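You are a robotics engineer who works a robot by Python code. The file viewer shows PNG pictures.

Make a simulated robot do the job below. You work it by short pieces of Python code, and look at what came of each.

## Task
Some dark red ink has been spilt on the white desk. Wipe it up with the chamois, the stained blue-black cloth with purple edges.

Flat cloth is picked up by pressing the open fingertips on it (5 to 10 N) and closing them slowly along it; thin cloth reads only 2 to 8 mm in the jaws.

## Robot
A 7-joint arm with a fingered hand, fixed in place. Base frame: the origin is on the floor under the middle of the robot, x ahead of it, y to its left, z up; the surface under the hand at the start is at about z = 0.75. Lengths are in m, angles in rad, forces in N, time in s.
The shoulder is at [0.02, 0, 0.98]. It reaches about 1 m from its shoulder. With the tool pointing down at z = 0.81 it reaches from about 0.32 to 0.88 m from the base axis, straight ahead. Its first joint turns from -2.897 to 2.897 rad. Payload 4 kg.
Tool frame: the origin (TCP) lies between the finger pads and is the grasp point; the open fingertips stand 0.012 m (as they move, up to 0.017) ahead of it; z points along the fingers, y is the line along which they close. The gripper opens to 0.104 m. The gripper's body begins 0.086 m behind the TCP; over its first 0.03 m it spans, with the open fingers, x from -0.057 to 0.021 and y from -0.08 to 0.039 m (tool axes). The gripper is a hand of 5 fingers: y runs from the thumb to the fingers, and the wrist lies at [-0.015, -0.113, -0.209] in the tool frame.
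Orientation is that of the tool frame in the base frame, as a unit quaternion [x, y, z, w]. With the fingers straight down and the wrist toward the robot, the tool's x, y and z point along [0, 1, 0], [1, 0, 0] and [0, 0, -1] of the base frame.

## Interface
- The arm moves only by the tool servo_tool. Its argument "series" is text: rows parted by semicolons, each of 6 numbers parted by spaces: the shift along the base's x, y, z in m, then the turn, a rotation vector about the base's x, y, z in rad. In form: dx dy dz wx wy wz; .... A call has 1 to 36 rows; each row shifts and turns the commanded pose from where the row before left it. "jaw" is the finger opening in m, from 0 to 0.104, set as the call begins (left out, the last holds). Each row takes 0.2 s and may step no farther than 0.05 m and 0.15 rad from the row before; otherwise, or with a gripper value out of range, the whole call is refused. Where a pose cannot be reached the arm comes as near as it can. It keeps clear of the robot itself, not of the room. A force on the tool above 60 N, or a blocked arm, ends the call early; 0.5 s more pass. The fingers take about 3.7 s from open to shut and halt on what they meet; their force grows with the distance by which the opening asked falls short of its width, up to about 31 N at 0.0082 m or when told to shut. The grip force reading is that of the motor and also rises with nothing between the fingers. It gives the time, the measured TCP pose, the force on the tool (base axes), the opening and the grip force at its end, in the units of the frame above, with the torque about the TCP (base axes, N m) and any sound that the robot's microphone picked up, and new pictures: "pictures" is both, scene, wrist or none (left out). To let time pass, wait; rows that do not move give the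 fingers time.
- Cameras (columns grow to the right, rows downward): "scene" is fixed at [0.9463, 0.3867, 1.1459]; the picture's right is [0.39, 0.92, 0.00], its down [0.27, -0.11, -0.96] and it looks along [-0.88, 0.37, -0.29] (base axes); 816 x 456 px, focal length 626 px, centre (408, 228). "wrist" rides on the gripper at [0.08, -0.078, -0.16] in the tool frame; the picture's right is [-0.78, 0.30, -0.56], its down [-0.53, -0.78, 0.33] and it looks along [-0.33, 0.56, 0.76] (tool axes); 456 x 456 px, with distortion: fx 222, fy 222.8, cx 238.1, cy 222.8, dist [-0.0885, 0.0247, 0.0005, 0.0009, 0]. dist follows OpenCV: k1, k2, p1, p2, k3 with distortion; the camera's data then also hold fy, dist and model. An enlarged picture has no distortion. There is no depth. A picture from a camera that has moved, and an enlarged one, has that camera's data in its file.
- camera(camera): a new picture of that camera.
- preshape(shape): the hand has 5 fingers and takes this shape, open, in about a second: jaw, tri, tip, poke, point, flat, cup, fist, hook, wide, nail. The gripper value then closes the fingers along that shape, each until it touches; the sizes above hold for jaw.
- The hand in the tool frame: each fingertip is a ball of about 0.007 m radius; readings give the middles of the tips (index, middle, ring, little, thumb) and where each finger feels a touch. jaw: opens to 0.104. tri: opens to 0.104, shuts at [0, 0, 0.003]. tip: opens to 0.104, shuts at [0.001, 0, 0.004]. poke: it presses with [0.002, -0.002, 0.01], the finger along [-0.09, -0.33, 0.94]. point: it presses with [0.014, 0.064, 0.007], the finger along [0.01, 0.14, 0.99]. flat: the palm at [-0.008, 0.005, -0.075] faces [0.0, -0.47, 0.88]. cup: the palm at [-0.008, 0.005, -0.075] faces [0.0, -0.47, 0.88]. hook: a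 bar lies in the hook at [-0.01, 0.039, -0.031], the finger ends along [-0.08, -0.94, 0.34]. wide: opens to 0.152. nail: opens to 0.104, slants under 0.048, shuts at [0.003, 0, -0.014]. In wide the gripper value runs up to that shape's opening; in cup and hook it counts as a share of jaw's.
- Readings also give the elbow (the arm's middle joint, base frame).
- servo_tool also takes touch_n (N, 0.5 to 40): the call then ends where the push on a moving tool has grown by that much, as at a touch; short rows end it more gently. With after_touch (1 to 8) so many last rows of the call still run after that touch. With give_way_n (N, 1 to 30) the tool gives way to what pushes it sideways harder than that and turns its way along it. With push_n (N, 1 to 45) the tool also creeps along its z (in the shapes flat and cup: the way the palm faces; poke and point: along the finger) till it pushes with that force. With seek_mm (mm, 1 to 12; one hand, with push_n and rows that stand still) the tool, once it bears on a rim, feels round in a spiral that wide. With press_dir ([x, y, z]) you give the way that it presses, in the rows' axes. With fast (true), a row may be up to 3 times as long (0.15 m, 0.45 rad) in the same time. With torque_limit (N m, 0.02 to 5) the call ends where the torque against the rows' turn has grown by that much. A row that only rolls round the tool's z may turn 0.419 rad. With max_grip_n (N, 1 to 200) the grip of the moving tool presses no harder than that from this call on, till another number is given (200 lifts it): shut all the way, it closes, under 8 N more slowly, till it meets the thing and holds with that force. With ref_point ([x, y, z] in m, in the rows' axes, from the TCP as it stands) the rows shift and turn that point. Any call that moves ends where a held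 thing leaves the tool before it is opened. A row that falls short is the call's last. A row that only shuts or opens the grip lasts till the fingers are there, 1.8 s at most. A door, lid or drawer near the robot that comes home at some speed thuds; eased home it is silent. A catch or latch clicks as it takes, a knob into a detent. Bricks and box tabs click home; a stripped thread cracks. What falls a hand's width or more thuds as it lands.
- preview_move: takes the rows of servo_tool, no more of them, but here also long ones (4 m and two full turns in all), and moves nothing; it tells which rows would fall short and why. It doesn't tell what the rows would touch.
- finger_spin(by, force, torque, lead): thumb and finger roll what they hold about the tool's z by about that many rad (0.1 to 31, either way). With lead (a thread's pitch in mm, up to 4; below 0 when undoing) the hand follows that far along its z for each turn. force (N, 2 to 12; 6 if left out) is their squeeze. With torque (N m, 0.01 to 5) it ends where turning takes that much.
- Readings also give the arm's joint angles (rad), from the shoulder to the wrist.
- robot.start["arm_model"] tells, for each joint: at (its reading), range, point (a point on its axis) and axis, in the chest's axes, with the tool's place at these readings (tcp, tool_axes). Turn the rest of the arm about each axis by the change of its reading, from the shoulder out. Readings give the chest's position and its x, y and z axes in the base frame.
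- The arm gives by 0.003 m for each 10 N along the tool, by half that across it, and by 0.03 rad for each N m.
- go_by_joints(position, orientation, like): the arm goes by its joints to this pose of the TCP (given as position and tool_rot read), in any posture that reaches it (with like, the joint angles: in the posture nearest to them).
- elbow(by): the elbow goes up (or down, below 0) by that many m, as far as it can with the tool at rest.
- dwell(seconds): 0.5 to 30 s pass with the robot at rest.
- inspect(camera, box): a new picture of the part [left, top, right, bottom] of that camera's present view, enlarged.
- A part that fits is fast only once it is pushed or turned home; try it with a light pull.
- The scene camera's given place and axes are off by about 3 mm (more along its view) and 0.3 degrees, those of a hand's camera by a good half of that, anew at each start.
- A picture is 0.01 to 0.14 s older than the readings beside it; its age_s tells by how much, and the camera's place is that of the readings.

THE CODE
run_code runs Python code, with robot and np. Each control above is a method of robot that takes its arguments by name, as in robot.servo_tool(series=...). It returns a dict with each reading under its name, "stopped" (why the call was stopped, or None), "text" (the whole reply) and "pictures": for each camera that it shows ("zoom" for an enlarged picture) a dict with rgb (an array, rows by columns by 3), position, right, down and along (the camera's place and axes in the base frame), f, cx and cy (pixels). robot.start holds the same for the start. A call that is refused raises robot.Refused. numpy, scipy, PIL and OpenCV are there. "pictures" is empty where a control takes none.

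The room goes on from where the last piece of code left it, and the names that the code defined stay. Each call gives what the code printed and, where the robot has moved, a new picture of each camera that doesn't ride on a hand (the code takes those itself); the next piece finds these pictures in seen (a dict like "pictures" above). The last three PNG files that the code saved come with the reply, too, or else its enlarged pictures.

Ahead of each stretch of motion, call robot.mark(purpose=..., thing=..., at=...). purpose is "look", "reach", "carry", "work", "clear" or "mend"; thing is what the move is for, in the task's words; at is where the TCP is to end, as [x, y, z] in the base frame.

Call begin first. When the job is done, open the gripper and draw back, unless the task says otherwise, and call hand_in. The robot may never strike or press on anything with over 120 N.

Request:
begin()

```text
The code runs in /workdir/runs/start0.
time: 0.0
position: [0.3812, 0.3073, 1.0113]
tool_rot: [0.707, 0.708, 0.0, 0.0]
ft_force: [-0.5, 0.5, -0.2]
moment: [0.0, 0.01, -0.01]
opening: 0.104
finger_force: 0.0
shape: jaw
fingertips: [[0.0057, 0.0581, 0.003], [-0.0118, 0.0585, 0.0046], [-0.0279, 0.0593, -0.0003], [-0.0433, 0.0572, -0.0191], [0.0004, -0.0588, 0.0022]]
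joint angles: [-0.85, 0.077, 0.017, 1.868, -0.653, 0.859, 1.218]
elbow: [0.0386, 0.0234, 1.3585]
chest position: [0.0001, -0.0005, 0.9804]
chest axes: [[1.0, 0.0, 0.0], [0.0, 1.0, 0.0], [0.0, 0.0, 1.0]]
at 0 s; pictures: scene
```

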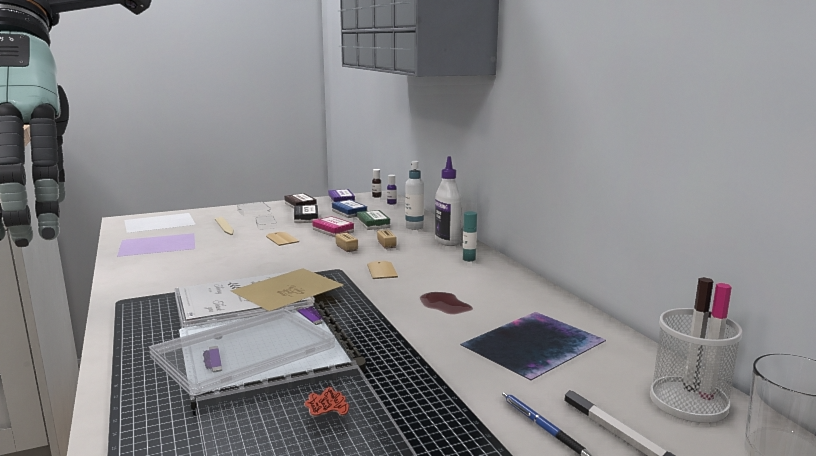

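```python
import json
from PIL import Image
print({k:v for k,v in robot.start.items() if k not in('pictures','text')})
s=robot.start['pictures']['scene']
print({k:v for k,v in s.items() if k!='rgb'})
w=robot.camera(camera='wrist')['pictures']['wrist']
print({k:v for k,v in w.items() if k!='rgb'})
Image.fromarray(w['rgb']).resize((912,912),Image.LANCZOS).save('w0.png')
z=robot.inspect(camera='scene',box=[400,260,640,400])['pictures']['zoom']
print({k:v for k,v in z.items() if k!='rgb'}, z['rgb'].shape)
Image.fromarray(z['rgb']).save('z0.png')
Image.fromarray(s['rgb']).resize((1632,912),Image.LANCZOS).save('s0.png')
```

```text
{'stopped': None, 'time': 0.0, 'position': [0.3812, 0.3073, 1.0113], 'tool_rot': [0.707, 0.708, 0.0, 0.0], 'ft_force': [-0.5, 0.5, -0.2], 'moment': [0.0, 0.01, -0.01], 'opening': 0.104, 'finger_force': 0.0, 'shape': 'jaw', 'fingertips': [[0.0057, 0.0581, 0.003], [-0.0118, 0.0585, 0.0046], [-0.0279, 0.0593, -0.0003], [-0.0433, 0.0572, -0.0191], [0.0004, -0.0588, 0.0022]], 'joint angles': [-0.85, 0.077, 0.017, 1.868, -0.653, 0.859, 1.218], 'elbow': [0.0386, 0.0234, 1.3585], 'chest position': [0.0001, -0.0005, 0.9804], 'chest axes': [[1.0, 0.0, 0.0], [0.0, 1.0, 0.0], [0.0, 0.0, 1.0]], 'arm_model': {'at': [-0.8505, 0.07645, 0.01745, 1.86785, -0.65345, 0.85888, 1.21894], 'range': [[-2.86234, 2.86234], [-1.46608, 2.05949], [-2.56563, 2.56563], [0.03491, 2.6529], [-2.86234, 2.86234], [-2.00713, 2.00713], [-3.00197, 3.00197]], 'point': [[0.02, 0.0, -0.19], [0.02, 0.0, 0.0], [0.0257, 0.0065, 0.1137], [0.0391, 0.0218, 0.3789], [0.1123, 0.1082, 0.3345], [0.2677, 0.2919, 0.2403], [0.3098, 0.2919, 0.1844]], 'axis': [[0.0, 0.0, -1.0], [-0.7516, 0.6596, 0.0], [0.0503, 0.0573, 0.9971], [-0.763, 0.6464, 0.0013], [0.6015, 0.7107, -0.3648], [-0.7497, 0.3446, -0.565],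 [0.6018, -0.0001, -0.7987]], 'slides': [False, False, False, False, False, False, False], 'tcp': [0.3812, 0.3069, 0.0311], 'tool_axes': [[0.0, 1.0, -0.0001], [1.0, 0.0, 0.0], [0.0, -0.0001, -1.0]]}}
{'position': array([0.9463, 0.3867, 1.1459]), 'right': array([0.3906, 0.9206, 0.    ]), 'down': array([ 0.2651, -0.1125, -0.9576]), 'along': array([-0.8816,  0.374 , -0.288 ]), 'f': 626.4, 'cx': 408.0, 'cy': 228.0, 'age_s': 0.124}
{'position': array([0.304 , 0.3865, 1.1709]), 'right': array([ 0.2954, -0.7757,  0.5577]), 'down': array([-0.7777, -0.5343, -0.331 ]), 'along': array([ 0.5548, -0.336 , -0.7611]), 'f': 222.0, 'cx': 238.1, 'cy': 222.8, 'fy': 222.8, 'dist': array([-0.0885,  0.0247,  0.0005,  0.0009,  0.    ]), 'model': 'radial', 'age_s': 0.107}
{'position': array([0.9463, 0.3867, 1.1459]), 'right': array([0.3906, 0.9206, 0.    ]), 'down': array([ 0.2651, -0.1125, -0.9576]), 'along': array([-0.8816,  0.374 , -0.288 ]), 'f': 2040.4, 'cx': 43.2, 'cy': -104.2, 'age_s': 0.124} (456, 816, 3)
at 0 s; pictures: w0.png, z0.png, s0.png
```

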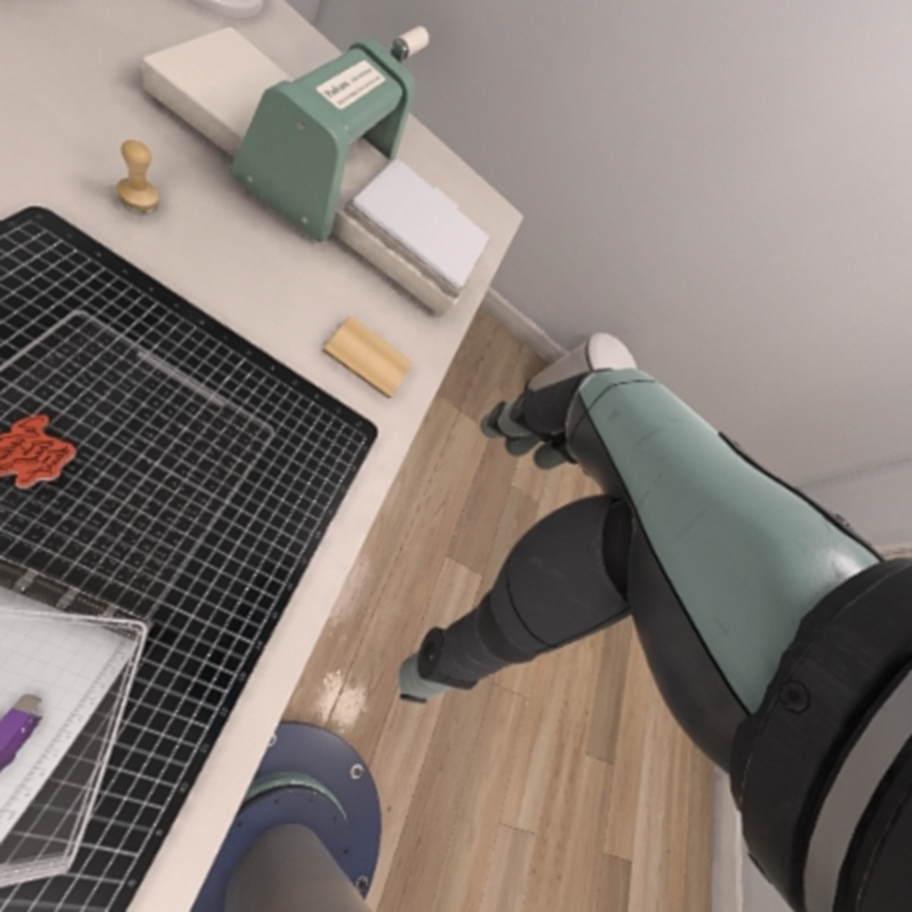

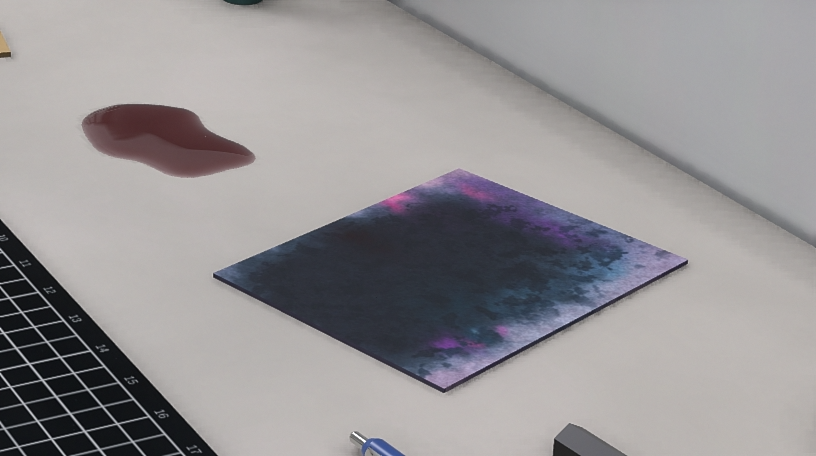

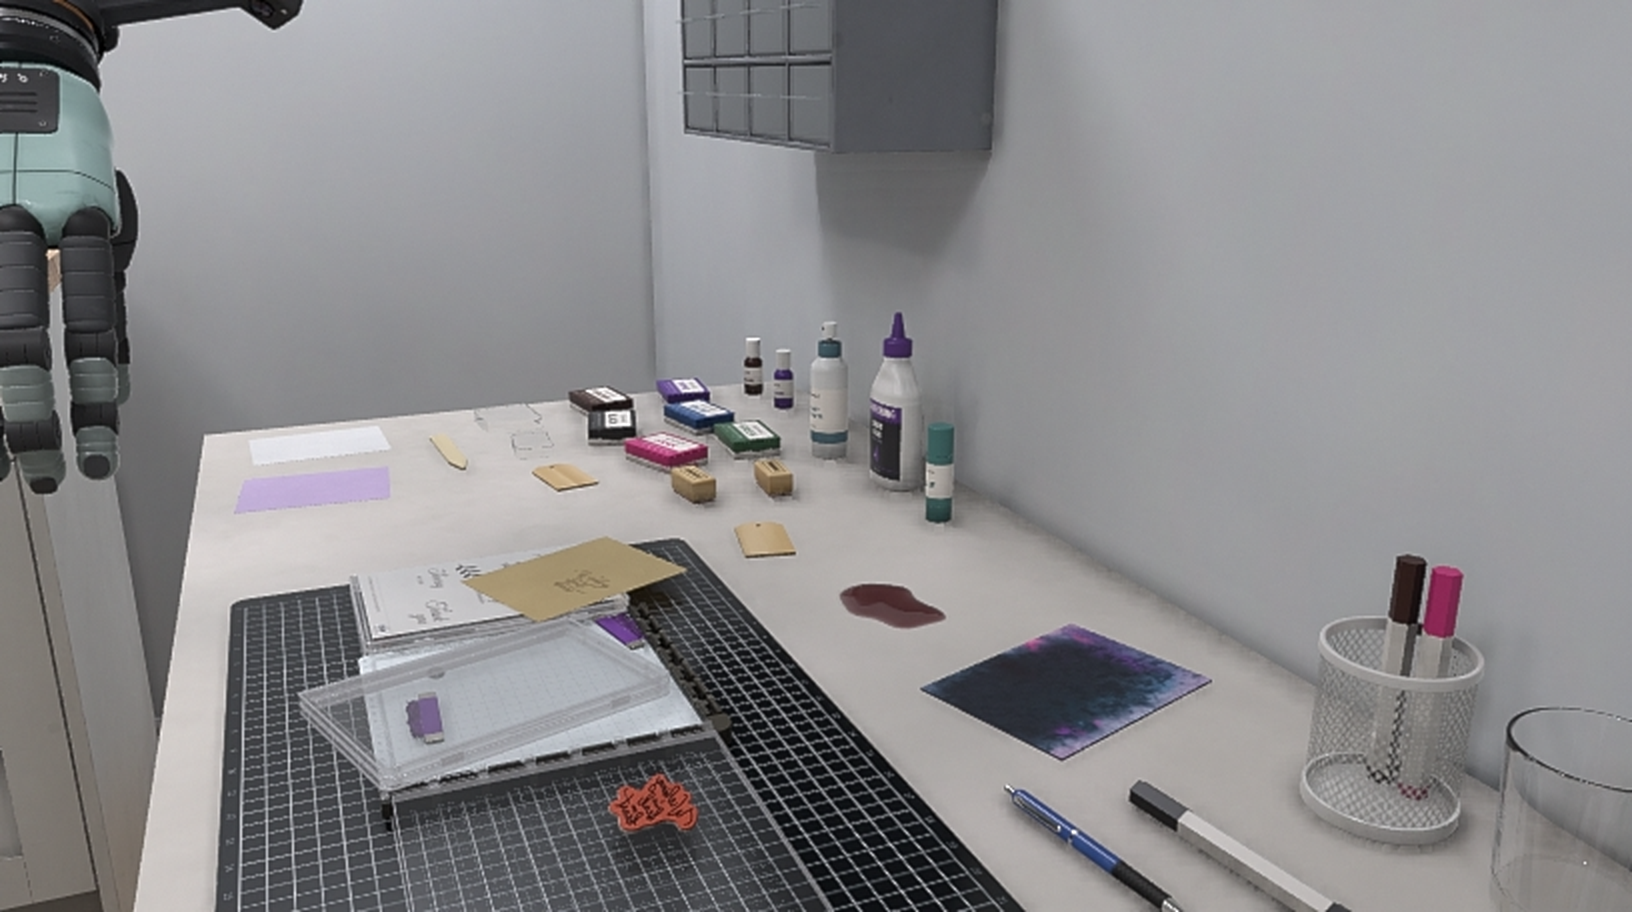

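```python
import cv2
from scipy.spatial.transform import Rotation as R
np.set_printoptions(precision=4,suppress=True)
def ray(c,u,v):
    if 'dist' in c and c.get('dist') is not None:
        K=np.array([[c['f'],0,c['cx']],[0,c.get('fy',c['f']),c['cy']],[0,0,1]])
        x,y=cv2.undistortPointsIter(np.array([[[u,v]]],float),K,np.array(c['dist']),None,None,(3,100,1e-9))[0,0]
    else:
        x=(u-c['cx'])/c['f'];y=(v-c['cy'])/c['f']
    d=c['along']+x*c['right']+y*c['down']
    return np.array(c['position']),d/np.linalg.norm(d)
def onz(c,u,v,zz=0.75):
    o,d=ray(c,u,v);return o+d*(zz-o[2])/d[2]
def tri(*rs):
    A=np.zeros((3,3));b=np.zeros(3)
    for o,d in rs:
        M=np.eye(3)-np.outer(d,d);A+=M;b+=M@o
    p=np.linalg.solve(A,b)
    return p,[np.linalg.norm(np.cross(p-o,d)) for o,d in rs]
def proj(c,P):
    P=np.atleast_2d(P)-c['position']
    x=P@c['right']/(P@c['along']);y=P@c['down']/(P@c['along'])
    if c.get('dist') is not None:
        k1,k2,p1,p2,k3=c['dist'];r2=x*x+y*y;k=1+k1*r2+k2*r2*r2+k3*r2**3
        x,y=x*k+2*p1*x*y+p2*(r2+2*x*x),y*k+p1*(r2+2*y*y)+2*p2*x*y
    return np.stack([c['cx']+c['f']*x,c['cy']+c.get('fy',c['f'])*y],-1)
print('stamp',tri(ray(s,326,402),ray(w,14,226)))
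print('magnet',tri(ray(s,215,369),ray(w,16,351)))
print('lid corner',tri(ray(s,192,392),ray(w,72,312)))
for n,p in dict(L=(213,273),T=(459,169),R=(688,261),B=(444,389),inkL=(82,123),inkT=(140,103),inkR=(256,157),inkB=(190,177),ink5=(195,112),ink6=(100,153),pen=(352,436),marker=(570,440),wall1=(400,8),wall2=(816,245),mat1=(0,220),mat2=(217,456)).items():
    print(n,onz(z,*p))
for n,p in dict(glue=(469,261),bottle=(447,243),tag=(397,277),tag2=(372,278),cup=(690,405),edge1=(102,217),edge2=(68,456),matc=(341,269),glass=(790,456)).items():
    print(n,onz(s,*p))
def ortho(c,x0,x1,y0,y1,zz=0.75,res=0.001):
    xs=np.arange(x0,x1,res);ys=np.arange(y1,y0,-res)
    X,Y=np.meshgrid(xs,ys)
    P=np.stack([X.ravel(),Y.ravel(),np.full(X.size,zz)],1)
    uv=proj(c,P)
    uv[((P-c['position'])@c['along'])<=0.01]=-10
    uv=uv.reshape(*X.shape,2).astype(np.float32)
    return cv2.remap(c['rgb'],uv[...,0]-0.5,uv[...,1]-0.5,cv2.INTER_CUBIC)
Image.fromarray(ortho(s,-0.3,0.8,0.25,1.05)).save('o0.png')
Image.fromarray(ortho(w,-0.3,0.8,0.25,1.05)).save('o1.png')
```

```text
stamp (array([0.3684, 0.5341, 0.7725]), [np.float64(0.002187972266808563), np.float64(0.002187972266808279)])
magnet (array([0.2395, 0.4334, 0.7679]), [np.float64(0.002137399603546979), np.float64(0.002137399603547041)])
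lid corner (array([0.3013, 0.4036, 0.7789]), [np.float64(0.001567009171957844), np.float64(0.0015670091719579991)])
L [0.2651 0.7526 0.75  ]
T [0.2172 0.9066 0.75  ]
R [0.3338 0.9424 0.75  ]
B [0.3817 0.7888 0.75  ]
inkL [0.0989 0.7669 0.75  ]
inkT [0.087  0.8042 0.75  ]
inkR [0.1682 0.826  0.75  ]
inkB [0.1762 0.7871 0.75  ]
ink5 [0.1082 0.8244 0.75  ]
ink6 [0.1352 0.7601 0.75  ]
pen [0.3963 0.7402 0.75  ]
marker [0.429  0.8105 0.75  ]
wall1 [0.0181 1.0012 0.75  ]
wall2 [0.3433 1.003  0.75  ]
mat1 [0.1838 0.6895 0.75  ]
mat2 [0.389  0.6896 0.75  ]
glue [-0.0241  0.9221  0.75  ]
bottle [-0.1372  0.9325  0.75  ]
tag [-0.0003  0.7675  0.75  ]
tag2 [-0.0128  0.7258  0.75  ]
cup [0.4992 0.923  0.75  ]
edge1 [-0.6261  0.279   0.75  ]
edge2 [0.3261 0.2831 0.75  ]
matc [-0.0766  0.6895  0.75  ]
glass [0.6062 0.943  0.75  ]
at 0 s; pictures: o0.png, o1.png
```

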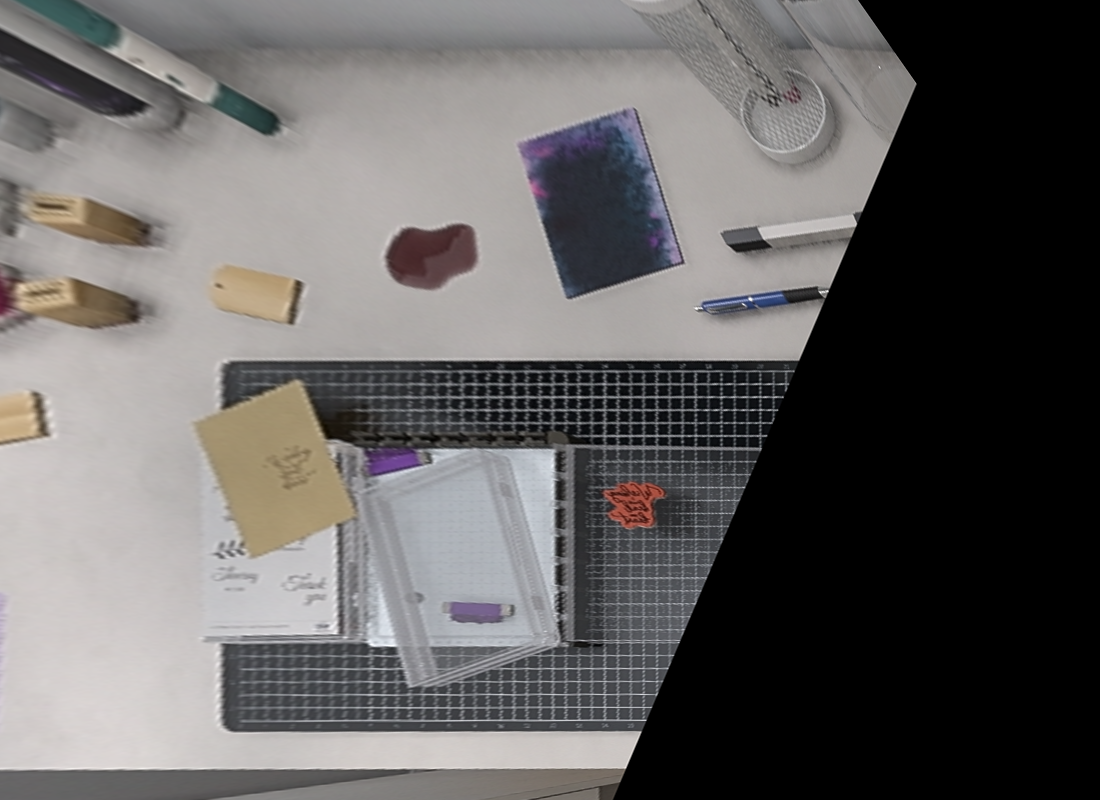

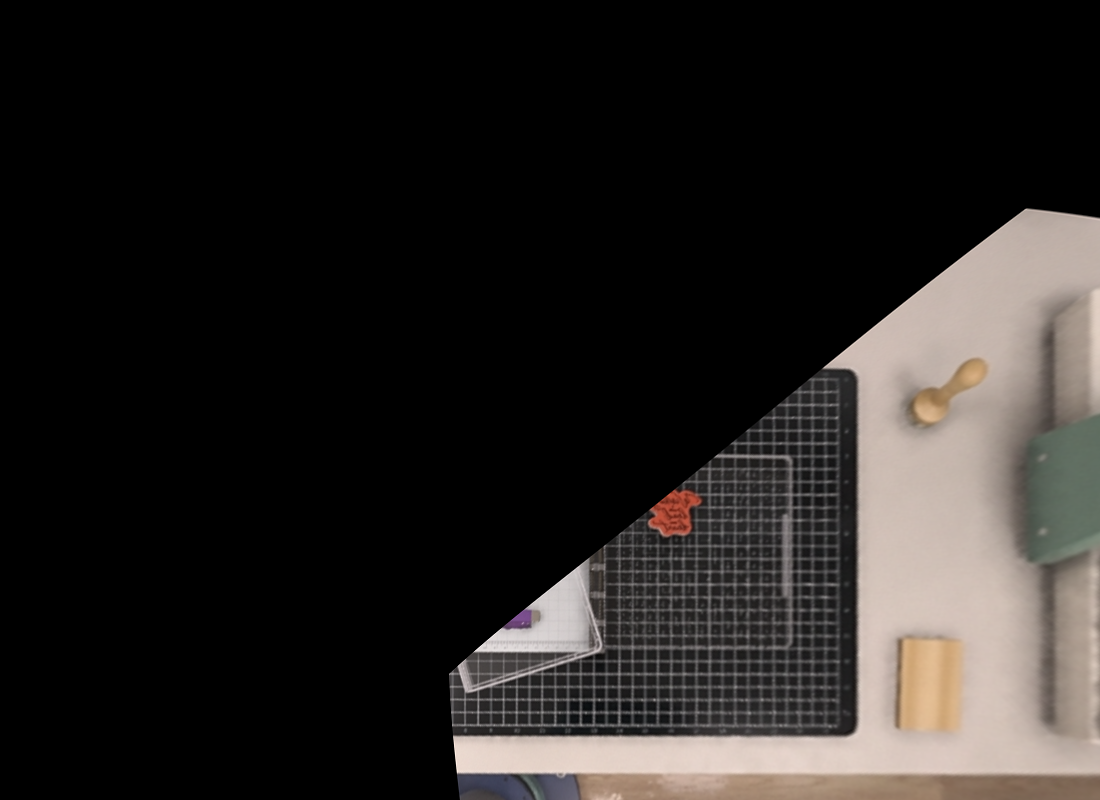

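```python
cmdP=np.array([0.3812,0.3073,1.0113]); cmdR=R.from_matrix(np.array([[0,1,0],[1,0,0],[0,0,-1.]]).T)
def ori(a_deg,tilt_deg=0,roll_deg=0):
    a=np.radians(a_deg)
    y=np.array([np.cos(a),np.sin(a),0]);zz=np.array([0,0,-1.]);x=np.cross(y,zz)
    R0=R.from_matrix(np.stack([x,y,zz],1))
    # tilt>0: fingers point away from the robot (toward tool +y)
    return R0*R.from_rotvec([-np.radians(tilt_deg),0,0])*R.from_rotvec([0,np.radians(roll_deg),0])
def fmt(rows): return '; '.join(' '.join('%.5f'%v for v in r) for r in rows)
def prev(*poses):
    rows=[];p,r=cmdP,cmdR
    for P,Q in poses:
        rows.append(np.r_[np.array(P)-p,(Q*r.inv()).as_rotvec()]);p,r=np.array(P),Q
    return robot.preview_move(series=fmt(rows))
print(ori(90,10).as_matrix())
Lc=np.array([0.2651,0.7526]);Rc=np.array([0.3338,0.9424]);dg=(Rc-Lc)/np.linalg.norm(Rc-Lc)
for a in (66,75,90):
  for d in (0.06,0.07,0.08,0.09,0.10):
    p=Lc+dg*d
    o=prev(([*p,0.85],ori(a,1.5)),([*p,0.76],ori(a,1.5)))
    print(a,d,p,round(np.hypot(p[0]-0.02,p[1]),3),o['text'])
z1=robot.inspect(camera='scene',box=[400,275,500,331])['pictures']['zoom']
Image.fromarray(z1['rgb']).save('z1.png')
```

```text
[[-1.      0.      0.    ]
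 [ 0.      0.9848  0.1736]
 [ 0.      0.1736 -0.9848]]
66 0.06 [0.2855 0.809 ] 0.851 every row is in reach
fingertips at the last pose, as now bent (base frame): [[0.304, 0.864, 0.758], [0.32, 0.858, 0.757], [0.335, 0.851, 0.761], [0.348, 0.843, 0.78], [0.261, 0.755, 0.756]]
66 0.07 [0.2889 0.8184] 0.861 every row is in reach
fingertips at the last pose, as now bent (base frame): [[0.307, 0.873, 0.758], [0.323, 0.867, 0.757], [0.338, 0.86, 0.761], [0.351, 0.852, 0.78], [0.265, 0.764, 0.756]]
66 0.08 [0.2923 0.8278] 0.871 every row is in reach
fingertips at the last pose, as now bent (base frame): [[0.31, 0.883, 0.758], [0.326, 0.877, 0.757], [0.342, 0.87, 0.761], [0.355, 0.861, 0.78], [0.268, 0.774, 0.756]]
66 0.09 [0.2957 0.8372] 0.881 would fall short: row 1 (row 1: joint 4 at its end (1 is at the shoulder); short by 0.005 m and 0.017 rad; another posture of the arm reaches the last pose)
fingertips at the last pose, as now bent (base frame): [[0.314, 0.892, 0.758], [0.33, 0.886, 0.757], [0.345, 0.879, 0.761], [0.358, 0.871, 0.78], [0.272, 0.783, 0.756]]
66 0.1 [0.2991 0.8466] 0.891 would fall short: row 1, 2 (row 1: joint 4 at its end (1 is at the shoulder); short by 0.017 m and 0.035 rad; no clear posture reaches the last pose from here; it does with the tool turned by [0.471, -0.209, 0.0] rad about the base axes)
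fingertips at the last pose, as now bent (base frame): [[0.317, 0.902, 0.758], [0.333, 0.896, 0.757], [0.349, 0.889, 0.761], [0.361, 0.88, 0.78], [0.275, 0.792, 0.756]]
75 0.06 [0.2855 0.809 ] 0.851 every row is in reach
fingertips at the last pose, as now bent (base frame): [[0.295, 0.866, 0.758], [0.311, 0.863, 0.757], [0.328, 0.858, 0.761], [0.342, 0.852, 0.78], [0.27, 0.752, 0.756]]
75 0.07 [0.2889 0.8184] 0.861 every row is in reach
fingertips at the last pose, as now bent (base frame): [[0.298, 0.876, 0.758], [0.315, 0.872, 0.757], [0.331, 0.868, 0.761], [0.345, 0.861, 0.78], [0.274, 0.761, 0.756]]
75 0.08 [0.2923 0.8278] 0.871 every row is in reach
fingertips at the last pose, as now bent (base frame): [[0.301, 0.885, 0.758], [0.318, 0.882, 0.757], [0.335, 0.877, 0.761], [0.348, 0.871, 0.78], [0.277, 0.77, 0.756]]
75 0.09 [0.2957 0.8372] 0.881 would fall short: row 1, 2 (row 1: joint 4 at its end (1 is at the shoulder); short by 0.008 m and 0.017 rad; no clear posture reaches the last pose from here; it does with the tool turned by [0.506, -0.14, 0.0] rad about the base axes)
fingertips at the last pose, as now bent (base frame): [[0.305, 0.894, 0.758], [0.322, 0.891, 0.757], [0.338, 0.886, 0.761], [0.352, 0.88, 0.78], [0.28, 0.78, 0.756]]
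75 0.1 [0.2991 0.8466] 0.891 would fall short: row 1, 2 (row 1: joint 4 at its end (1 is at the shoulder); short by 0.019 m and 0.035 rad; no clear posture reaches the last pose from here; it does with the tool turned by [0.506, -0.14, 0.0] rad about the base axes)
fingertips at the last pose, as now bent (base frame): [[0.308, 0.904, 0.758], [0.325, 0.9, 0.757], [0.341, 0.896, 0.761], [0.355, 0.89, 0.78], [0.284, 0.789, 0.756]]
90 0.06 [0.2855 0.809 ] 0.851 every row is in reach
fingertips at the last pose, as now bent (base frame): [[0.279, 0.867, 0.758], [0.296, 0.868, 0.757], [0.313, 0.868, 0.761], [0.328, 0.865, 0.78], [0.285, 0.75, 0.756]]
90 0.07 [0.2889 0.8184] 0.861 every row is in reach
fingertips at the last pose, as now bent (base frame): [[0.283, 0.876, 0.758], [0.3, 0.877, 0.757], [0.317, 0.877, 0.761], [0.332, 0.874, 0.78], [0.289, 0.759, 0.756]]
90 0.08 [0.2923 0.8278] 0.871 would fall short: row 1, 2 (row 1: joint 4 at its end (1 is at the shoulder); short by 0.008 m and 0.017 rad; no clear posture reaches the last pose from here; it does with the tool turned by [0.524, 0.0, 0.0] rad about the base axes)
fingertips at the last pose, as now bent (base frame): [[0.286, 0.885, 0.758], [0.303, 0.886, 0.757], [0.32, 0.886, 0.761], [0.335, 0.884, 0.78], [0.292, 0.768, 0.756]]
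90 0.09 [0.2957 0.8372] 0.881 would fall short: row 1, 2 (row 1: joint 4 at its end (1 is at the shoulder); short by 0.018 m and 0.052 rad; no clear posture reaches the last pose from here; it does with the tool turned by [0.524, 0.0, 0.0] rad about the base axes)
fingertips at the last pose, as now bent (base frame): [[0.29, 0.895, 0.758], [0.307, 0.896, 0.757], [0.324, 0.896, 0.761], [0.339, 0.893, 0.78], [0.296, 0.778, 0.756]]
90 0.1 [0.2991 0.8466] 0.891 would fall short: row 1, 2 (row 1: joint 4 at its end (1 is at the shoulder); short by 0.029 m and 0.07 rad; no clear posture reaches the last pose from here; it does with the tool turned by [0.367, -0.367, -0.017] rad about the base axes)
fingertips at the last pose, as now bent (base frame): [[0.293, 0.904, 0.758], [0.31, 0.905, 0.757], [0.327, 0.905, 0.761], [0.342, 0.903, 0.78], [0.299, 0.787, 0.756]]
at 0 s; pictures: scene, z1.png
```

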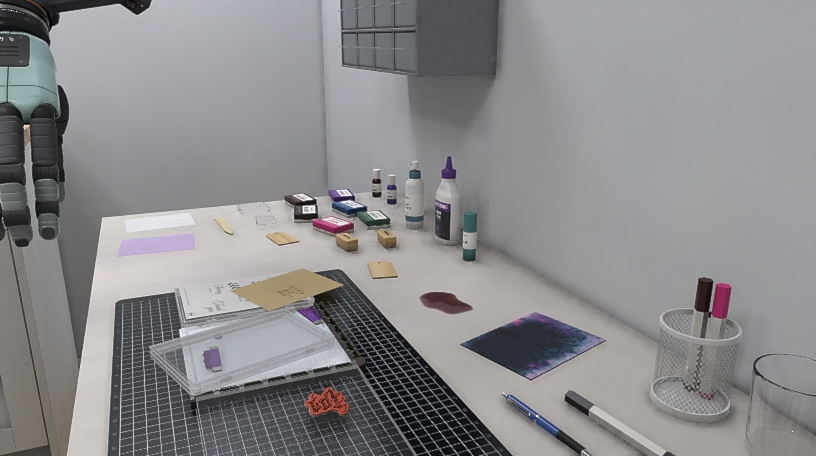

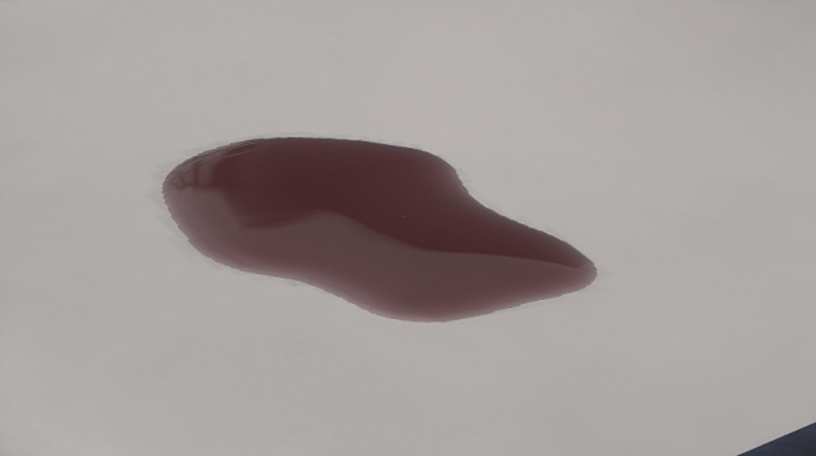

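```python
def show(o):
    print({k:o.get(k) for k in ('stopped','time','position','tool_rot','ft_force','moment','opening','finger_force','joint angles')})
def send(poses,**kw):
    global cmdP,cmdR
    rows=[];p,r=cmdP,cmdR
    for P,Q in poses:
        P=np.array(P,float)
        rows.append(np.r_[P-p,(Q*r.inv()).as_rotvec()]);p,r=P,Q
    o=robot.servo_tool(series=fmt(rows),**kw)
    cmdP,cmdR=p,r
    return o
def bez(ctrl,Q,n,ease=True):
    C=[cmdP]+[np.array(c,float) for c in ctrl]
    def B(t):
        P=C
        while len(P)>1: P=[(1-t)*a+t*b for a,b in zip(P,P[1:])]
        return P[0]
    T=np.linspace(0,1,400);pts=np.array([B(t) for t in T]);S=np.r_[0,np.cumsum(np.linalg.norm(np.diff(pts,axis=0),axis=1))];S/=S[-1]
    k=np.arange(n)+0.5;m=max(1,n/4)
    v=np.minimum(1,np.minimum(k,n-k)/m) if ease else np.ones(n)
    u=np.cumsum(v)/v.sum()
    rv=(Q*cmdR.inv()).as_rotvec()
    return [(B(np.interp(x,S,T)),R.from_rotvec(rv*x)*cmdR) for x in u]
G=np.array([0.290,0.820]);QG=ori(75,1.5)
robot.mark(purpose='reach',thing='chamois',at=[0.290,0.820,0.763])
ps=bez([[0.30,0.76,0.98],[*G,0.80]],QG,19)
o=send(ps,jaw=0.076,pictures='both');print(o['text'])
w1=o['pictures']['wrist'];Image.fromarray(w1['rgb']).resize((912,912),Image.LANCZOS).save('w1.png')
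Image.fromarray(ortho(w1,-0.05,0.55,0.6,1.05,res=0.0006)).save('o1.png')
```

```text
time: 4.3
position: [0.2916, 0.8202, 0.7992]
tool_rot: [0.13, 0.991, 0.012, 0.004]
ft_force: [0.3, 0.1, 0.5]
moment: [0.02, -0.01, 0.0]
opening: 0.0759
finger_force: 0.2
shape: jaw
fingertips: [[0.0066, 0.0442, 0.0038], [-0.0112, 0.0443, 0.0044], [-0.0272, 0.0461, 0.0005], [-0.0417, 0.0465, -0.0138], [-0.0007, -0.0454, 0.003]]
joint angles: [-1.121, 1.374, 0.565, 0.382, -0.574, 0.771, 0.019]
elbow: [0.1835, 0.3352, 1.0543]
joints allow a turn about the tool's z of: [0.698, -0.175]
chest position: [0.0001, -0.0005, 0.9804]
chest axes: [[1.0, 0.0, 0.0], [0.0, 1.0, 0.0], [0.0, 0.0, 1.0]]
at 4 s; pictures: scene, w1.png, o1.png
```

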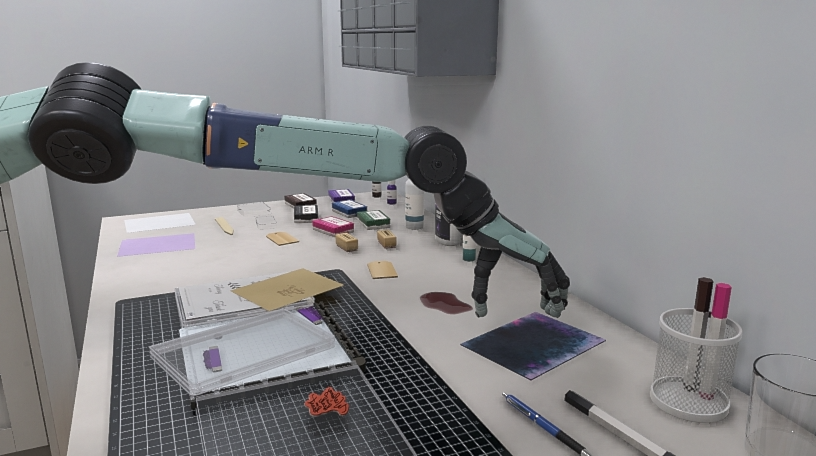

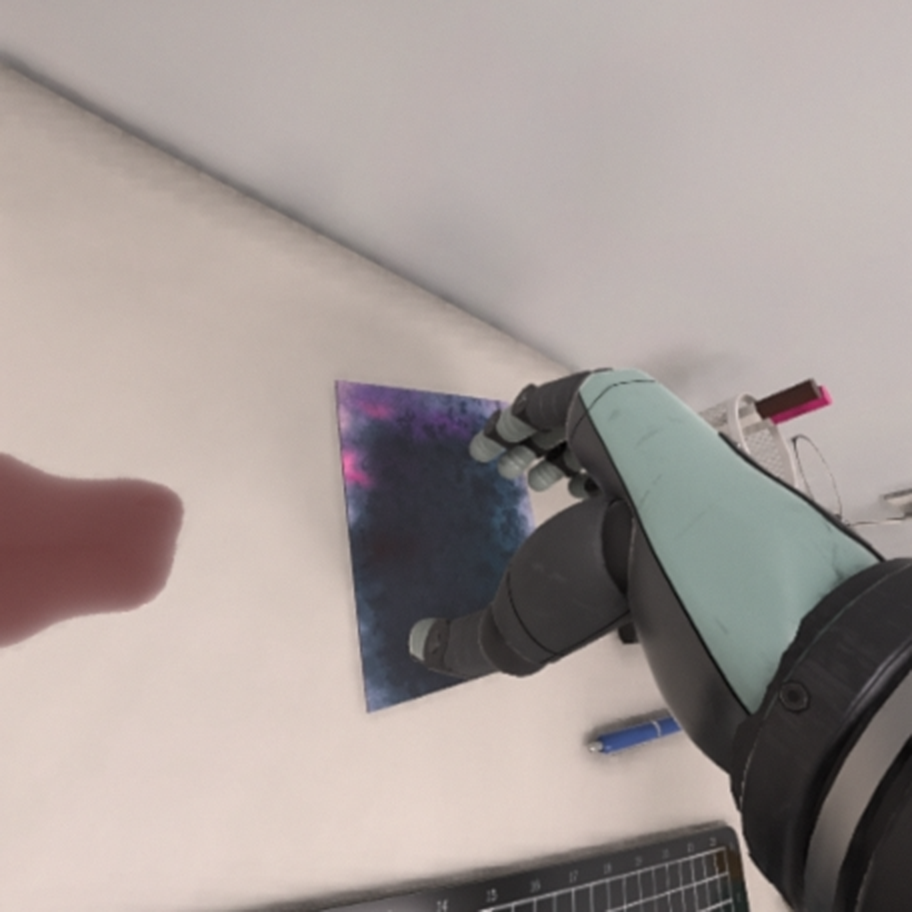

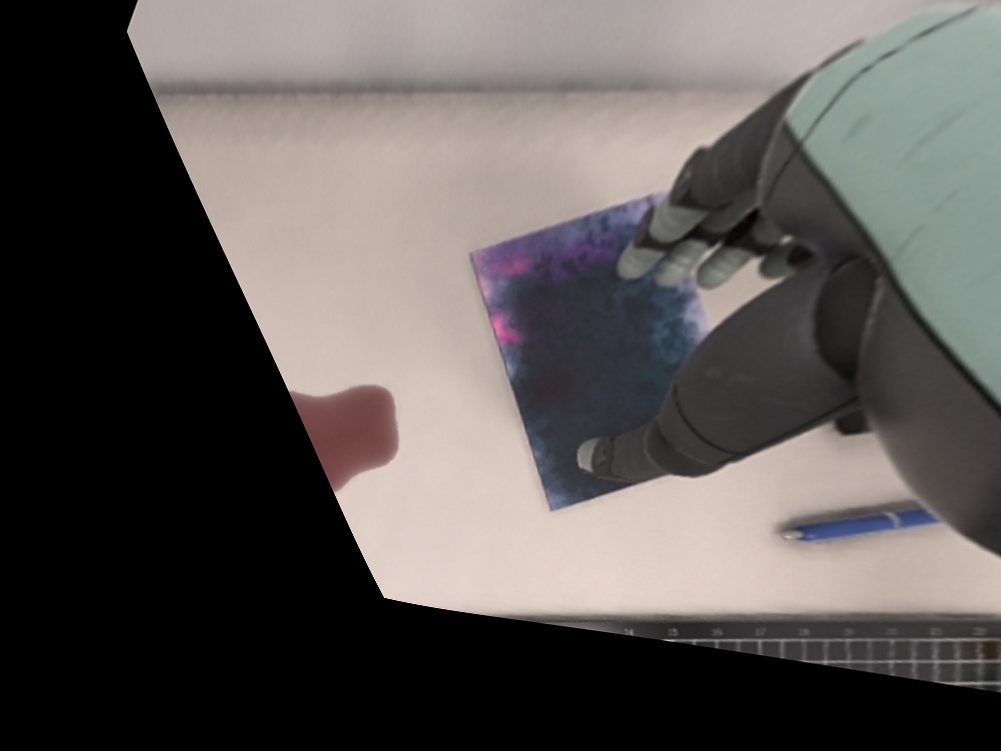

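```python
print(tri(ray(z,213,273),ray(w1,183.5,356)),tri(ray(z,459,169),ray(w1,168,190)))
print(onz(w1,183.5,356,0.752),onz(w1,168,190,0.752))
G=np.array([0.303,0.814])
o=send(bez([[*G,0.79],[*G,0.772]],QG,4)+[([*G,0.772-0.002*i],QG) for i in range(1,9)],touch_n=3,pictures='both');print(o['text'])
w2=o['pictures']['wrist'];Image.fromarray(w2['rgb']).resize((912,912),Image.LANCZOS).save('w1.png')
z2=robot.inspect(camera='scene',box=[400,260,640,400])['pictures']['zoom'];Image.fromarray(z2['rgb']).save('z1.png')
```

```text
(array([0.2774, 0.7451, 0.7572]), [np.float64(0.0008242600747018536), np.float64(0.0008242600747018296)]) (array([0.2308, 0.8957, 0.7568]), [np.float64(0.0012815751307402629), np.float64(0.001281575130740402)])
[0.2792 0.744  0.752 ] [0.2312 0.8974 0.752 ]
time: 7.5
position: [0.3024, 0.8137, 0.7638]
tool_rot: [0.13, 0.991, 0.011, 0.004]
ft_force: [0.3, 0.8, 0.7]
moment: [-0.06, 0.07, -0.06]
opening: 0.0759
finger_force: 0.0
shape: jaw
fingertips: [[0.0066, 0.0442, 0.0038], [-0.0112, 0.0443, 0.0044], [-0.0272, 0.0461, 0.0005], [-0.0417, 0.0465, -0.0138], [-0.0007, -0.0454, 0.003]]
joint angles: [-1.1, 1.414, 0.56, 0.4, -0.567, 0.719, 0.0]
elbow: [0.193, 0.3315, 1.0391]
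joints allow a turn about the tool's z of: [0.698, -0.349]
chest position: [0.0001, -0.0005, 0.9804]
chest axes: [[1.0, 0.0, 0.0], [0.0, 1.0, 0.0], [0.0, 0.0, 1.0]]
stopped in row 11: the force on the tool changed by as much as was asked; the commanded pose now lies on the row's line, as far along as the tool got
at 8 s; pictures: scene, w1.png, z1.png
```

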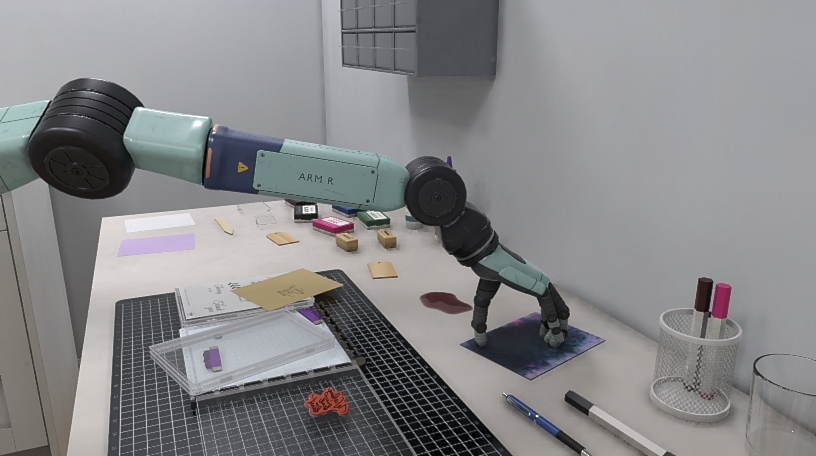

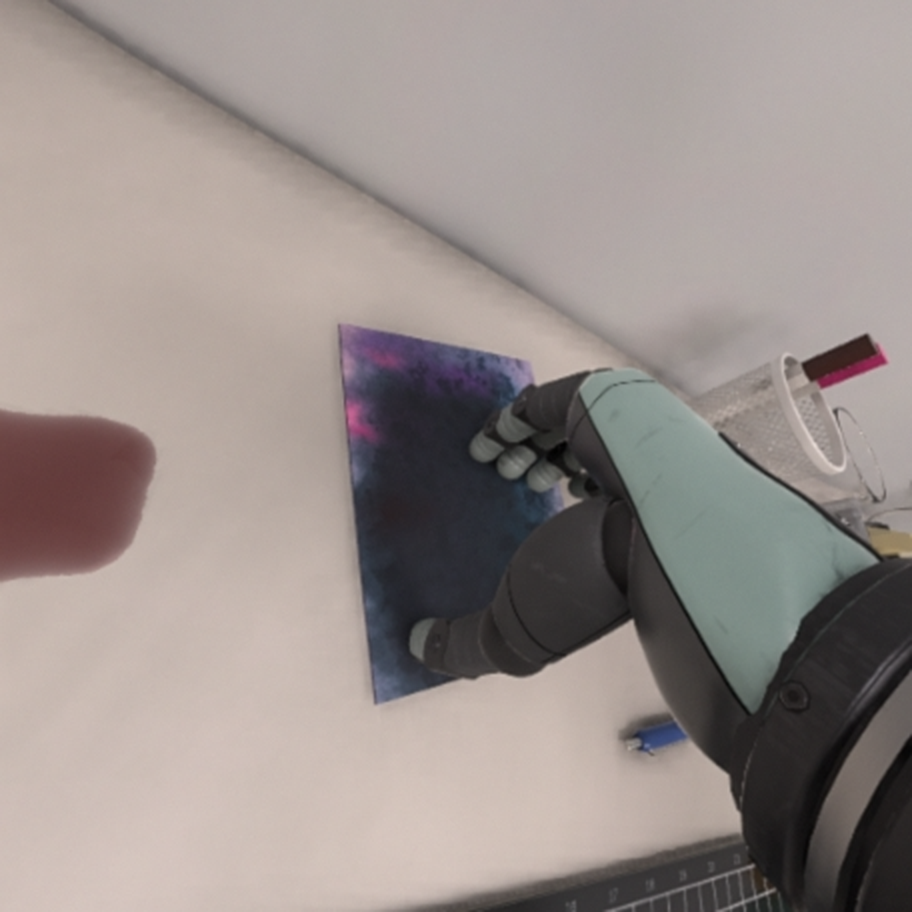

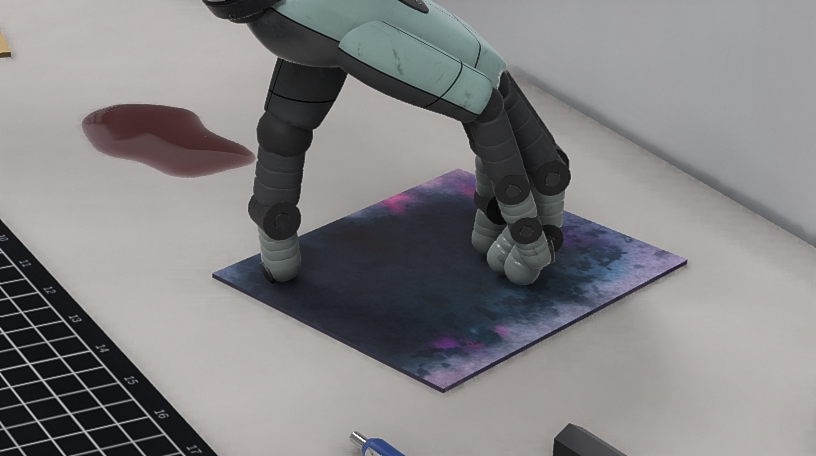

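```python
cmdP=np.array([*G,0.7638])
def pics(box=[380,230,640,400]):
    w=robot.camera(camera='wrist')['pictures']['wrist'];Image.fromarray(w['rgb']).resize((912,912),Image.LANCZOS).save('w1.png')
    zz=robot.inspect(camera='scene',box=box)['pictures']['zoom'];Image.fromarray(zz['rgb']).save('z1.png')
    return w,zz
o=send([(cmdP,cmdR)]*4,push_n=7);print(o['text'])
if 4<o['ft_force'][2]<12:
    o=send([(cmdP,cmdR)]*16,push_n=7,jaw=0.0);print(o['text'])
w3,z3=pics()
```

```text
time: 8.5
position: [0.3034, 0.8133, 0.7628]
tool_rot: [0.13, 0.991, 0.01, 0.003]
ft_force: [-0.4, 0.4, 5.6]
mean force: [-0.14, 0.73, 3.81]
moment: [-0.26, 0.08, -0.03]
opening: 0.076
finger_force: 0.2
shape: jaw
fingertips: [[0.0066, 0.0442, 0.0038], [-0.0112, 0.0443, 0.0044], [-0.0272, 0.0461, 0.0005], [-0.0417, 0.0465, -0.0138], [-0.0007, -0.0454, 0.003]]
joint angles: [-1.101, 1.419, 0.56, 0.391, -0.565, 0.724, -0.002]
elbow: [0.1902, 0.3369, 1.0355]
joints allow a turn about the tool's z of: [0.698, -0.349]
chest position: [0.0001, -0.0006, 0.9804]
chest axes: [[1.0, 0.0, 0.0001], [0.0, 1.0, 0.0001], [-0.0001, -0.0001, 1.0]]
time: 15.3
position: [0.3044, 0.8153, 0.763]
tool_rot: [0.13, 0.991, 0.014, 0.004]
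ft_force: [-0.8, -0.3, 7.3]
mean force: [-0.66, -0.38, 6.8]
moment: [-0.06, -0.04, -0.01]
opening: 0.0002
finger_force: 31.0
shape: jaw
fingertips: [[0.0055, 0.001, 0.0041], [-0.011, -0.0001, 0.0041], [-0.0268, -0.0009, 0.0011], [-0.0441, 0.0381, -0.0114], [-0.0012, -0.0121, 0.0019]]
joint angles: [-1.101, 1.417, 0.557, 0.396, -0.565, 0.714, 0.0]
elbow: [0.1902, 0.3369, 1.0355]
joints allow a turn about the tool's z of: [0.698, -0.349]
chest position: [0.0, -0.0007, 0.9804]
chest axes: [[1.0, 0.0, 0.0001], [0.0, 1.0, 0.0002], [-0.0001, -0.0002, 1.0]]
at 15 s; pictures: scene, w1.png, z1.png
```

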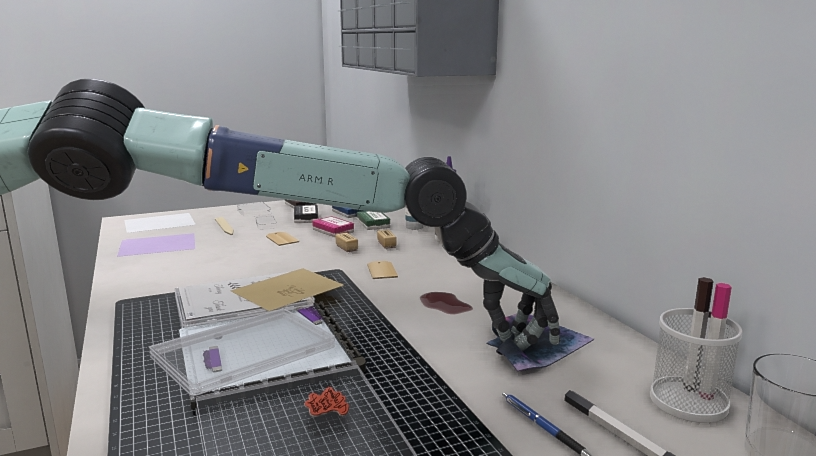

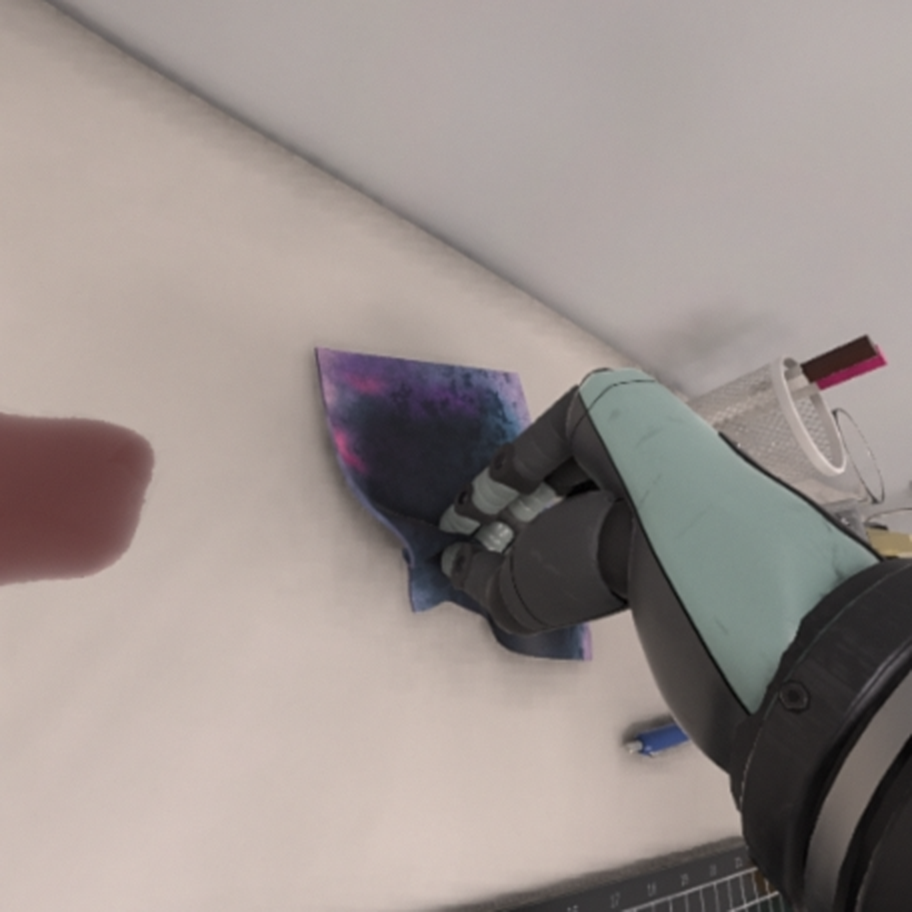

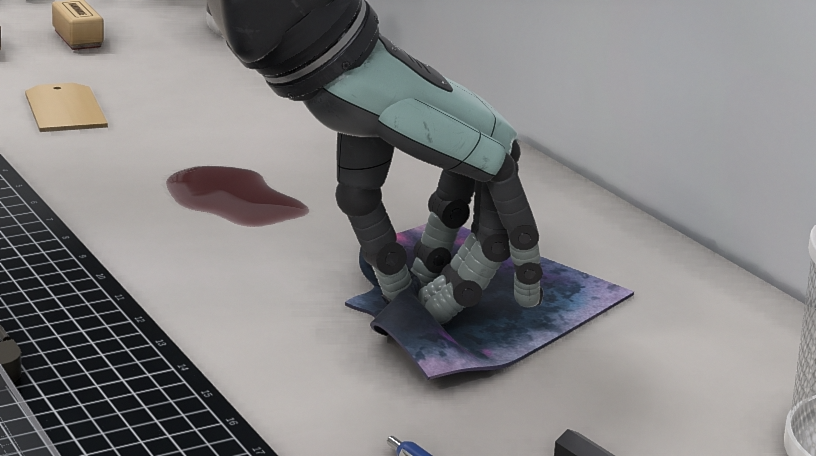

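```python
cmdP=np.array([*G,0.761])
robot.mark(purpose='carry',thing='chamois',at=[0.20,0.785,0.765])
o=send(bez([[*G,0.79],[0.255,0.797,0.79]],ori(77,1.5),7));print(o['text'])
w4,z4=pics()
```

```text
time: 17.1
position: [0.2559, 0.7962, 0.788]
tool_rot: [0.113, 0.993, 0.014, 0.003]
ft_force: [-0.1, 0.2, -0.5]
moment: [0.03, -0.02, 0.0]
opening: 0.0002
finger_force: 31.2
shape: jaw
fingertips: [[0.0055, 0.001, 0.0041], [-0.011, -0.0001, 0.0041], [-0.0268, -0.0009, 0.0011], [-0.0441, 0.0381, -0.0114], [-0.0012, -0.0121, 0.0019]]
joint angles: [-1.086, 1.239, 0.504, 0.705, -0.585, 0.606, 0.129]
elbow: [0.1882, 0.3188, 1.1032]
joints allow a turn about the tool's z of: [1.047, -0.698]
chest position: [0.0001, -0.0005, 0.9804]
chest axes: [[1.0, 0.0, 0.0], [0.0, 1.0, 0.0], [0.0, 0.0, 1.0]]
at 17 s; pictures: scene, w1.png, z1.png
```

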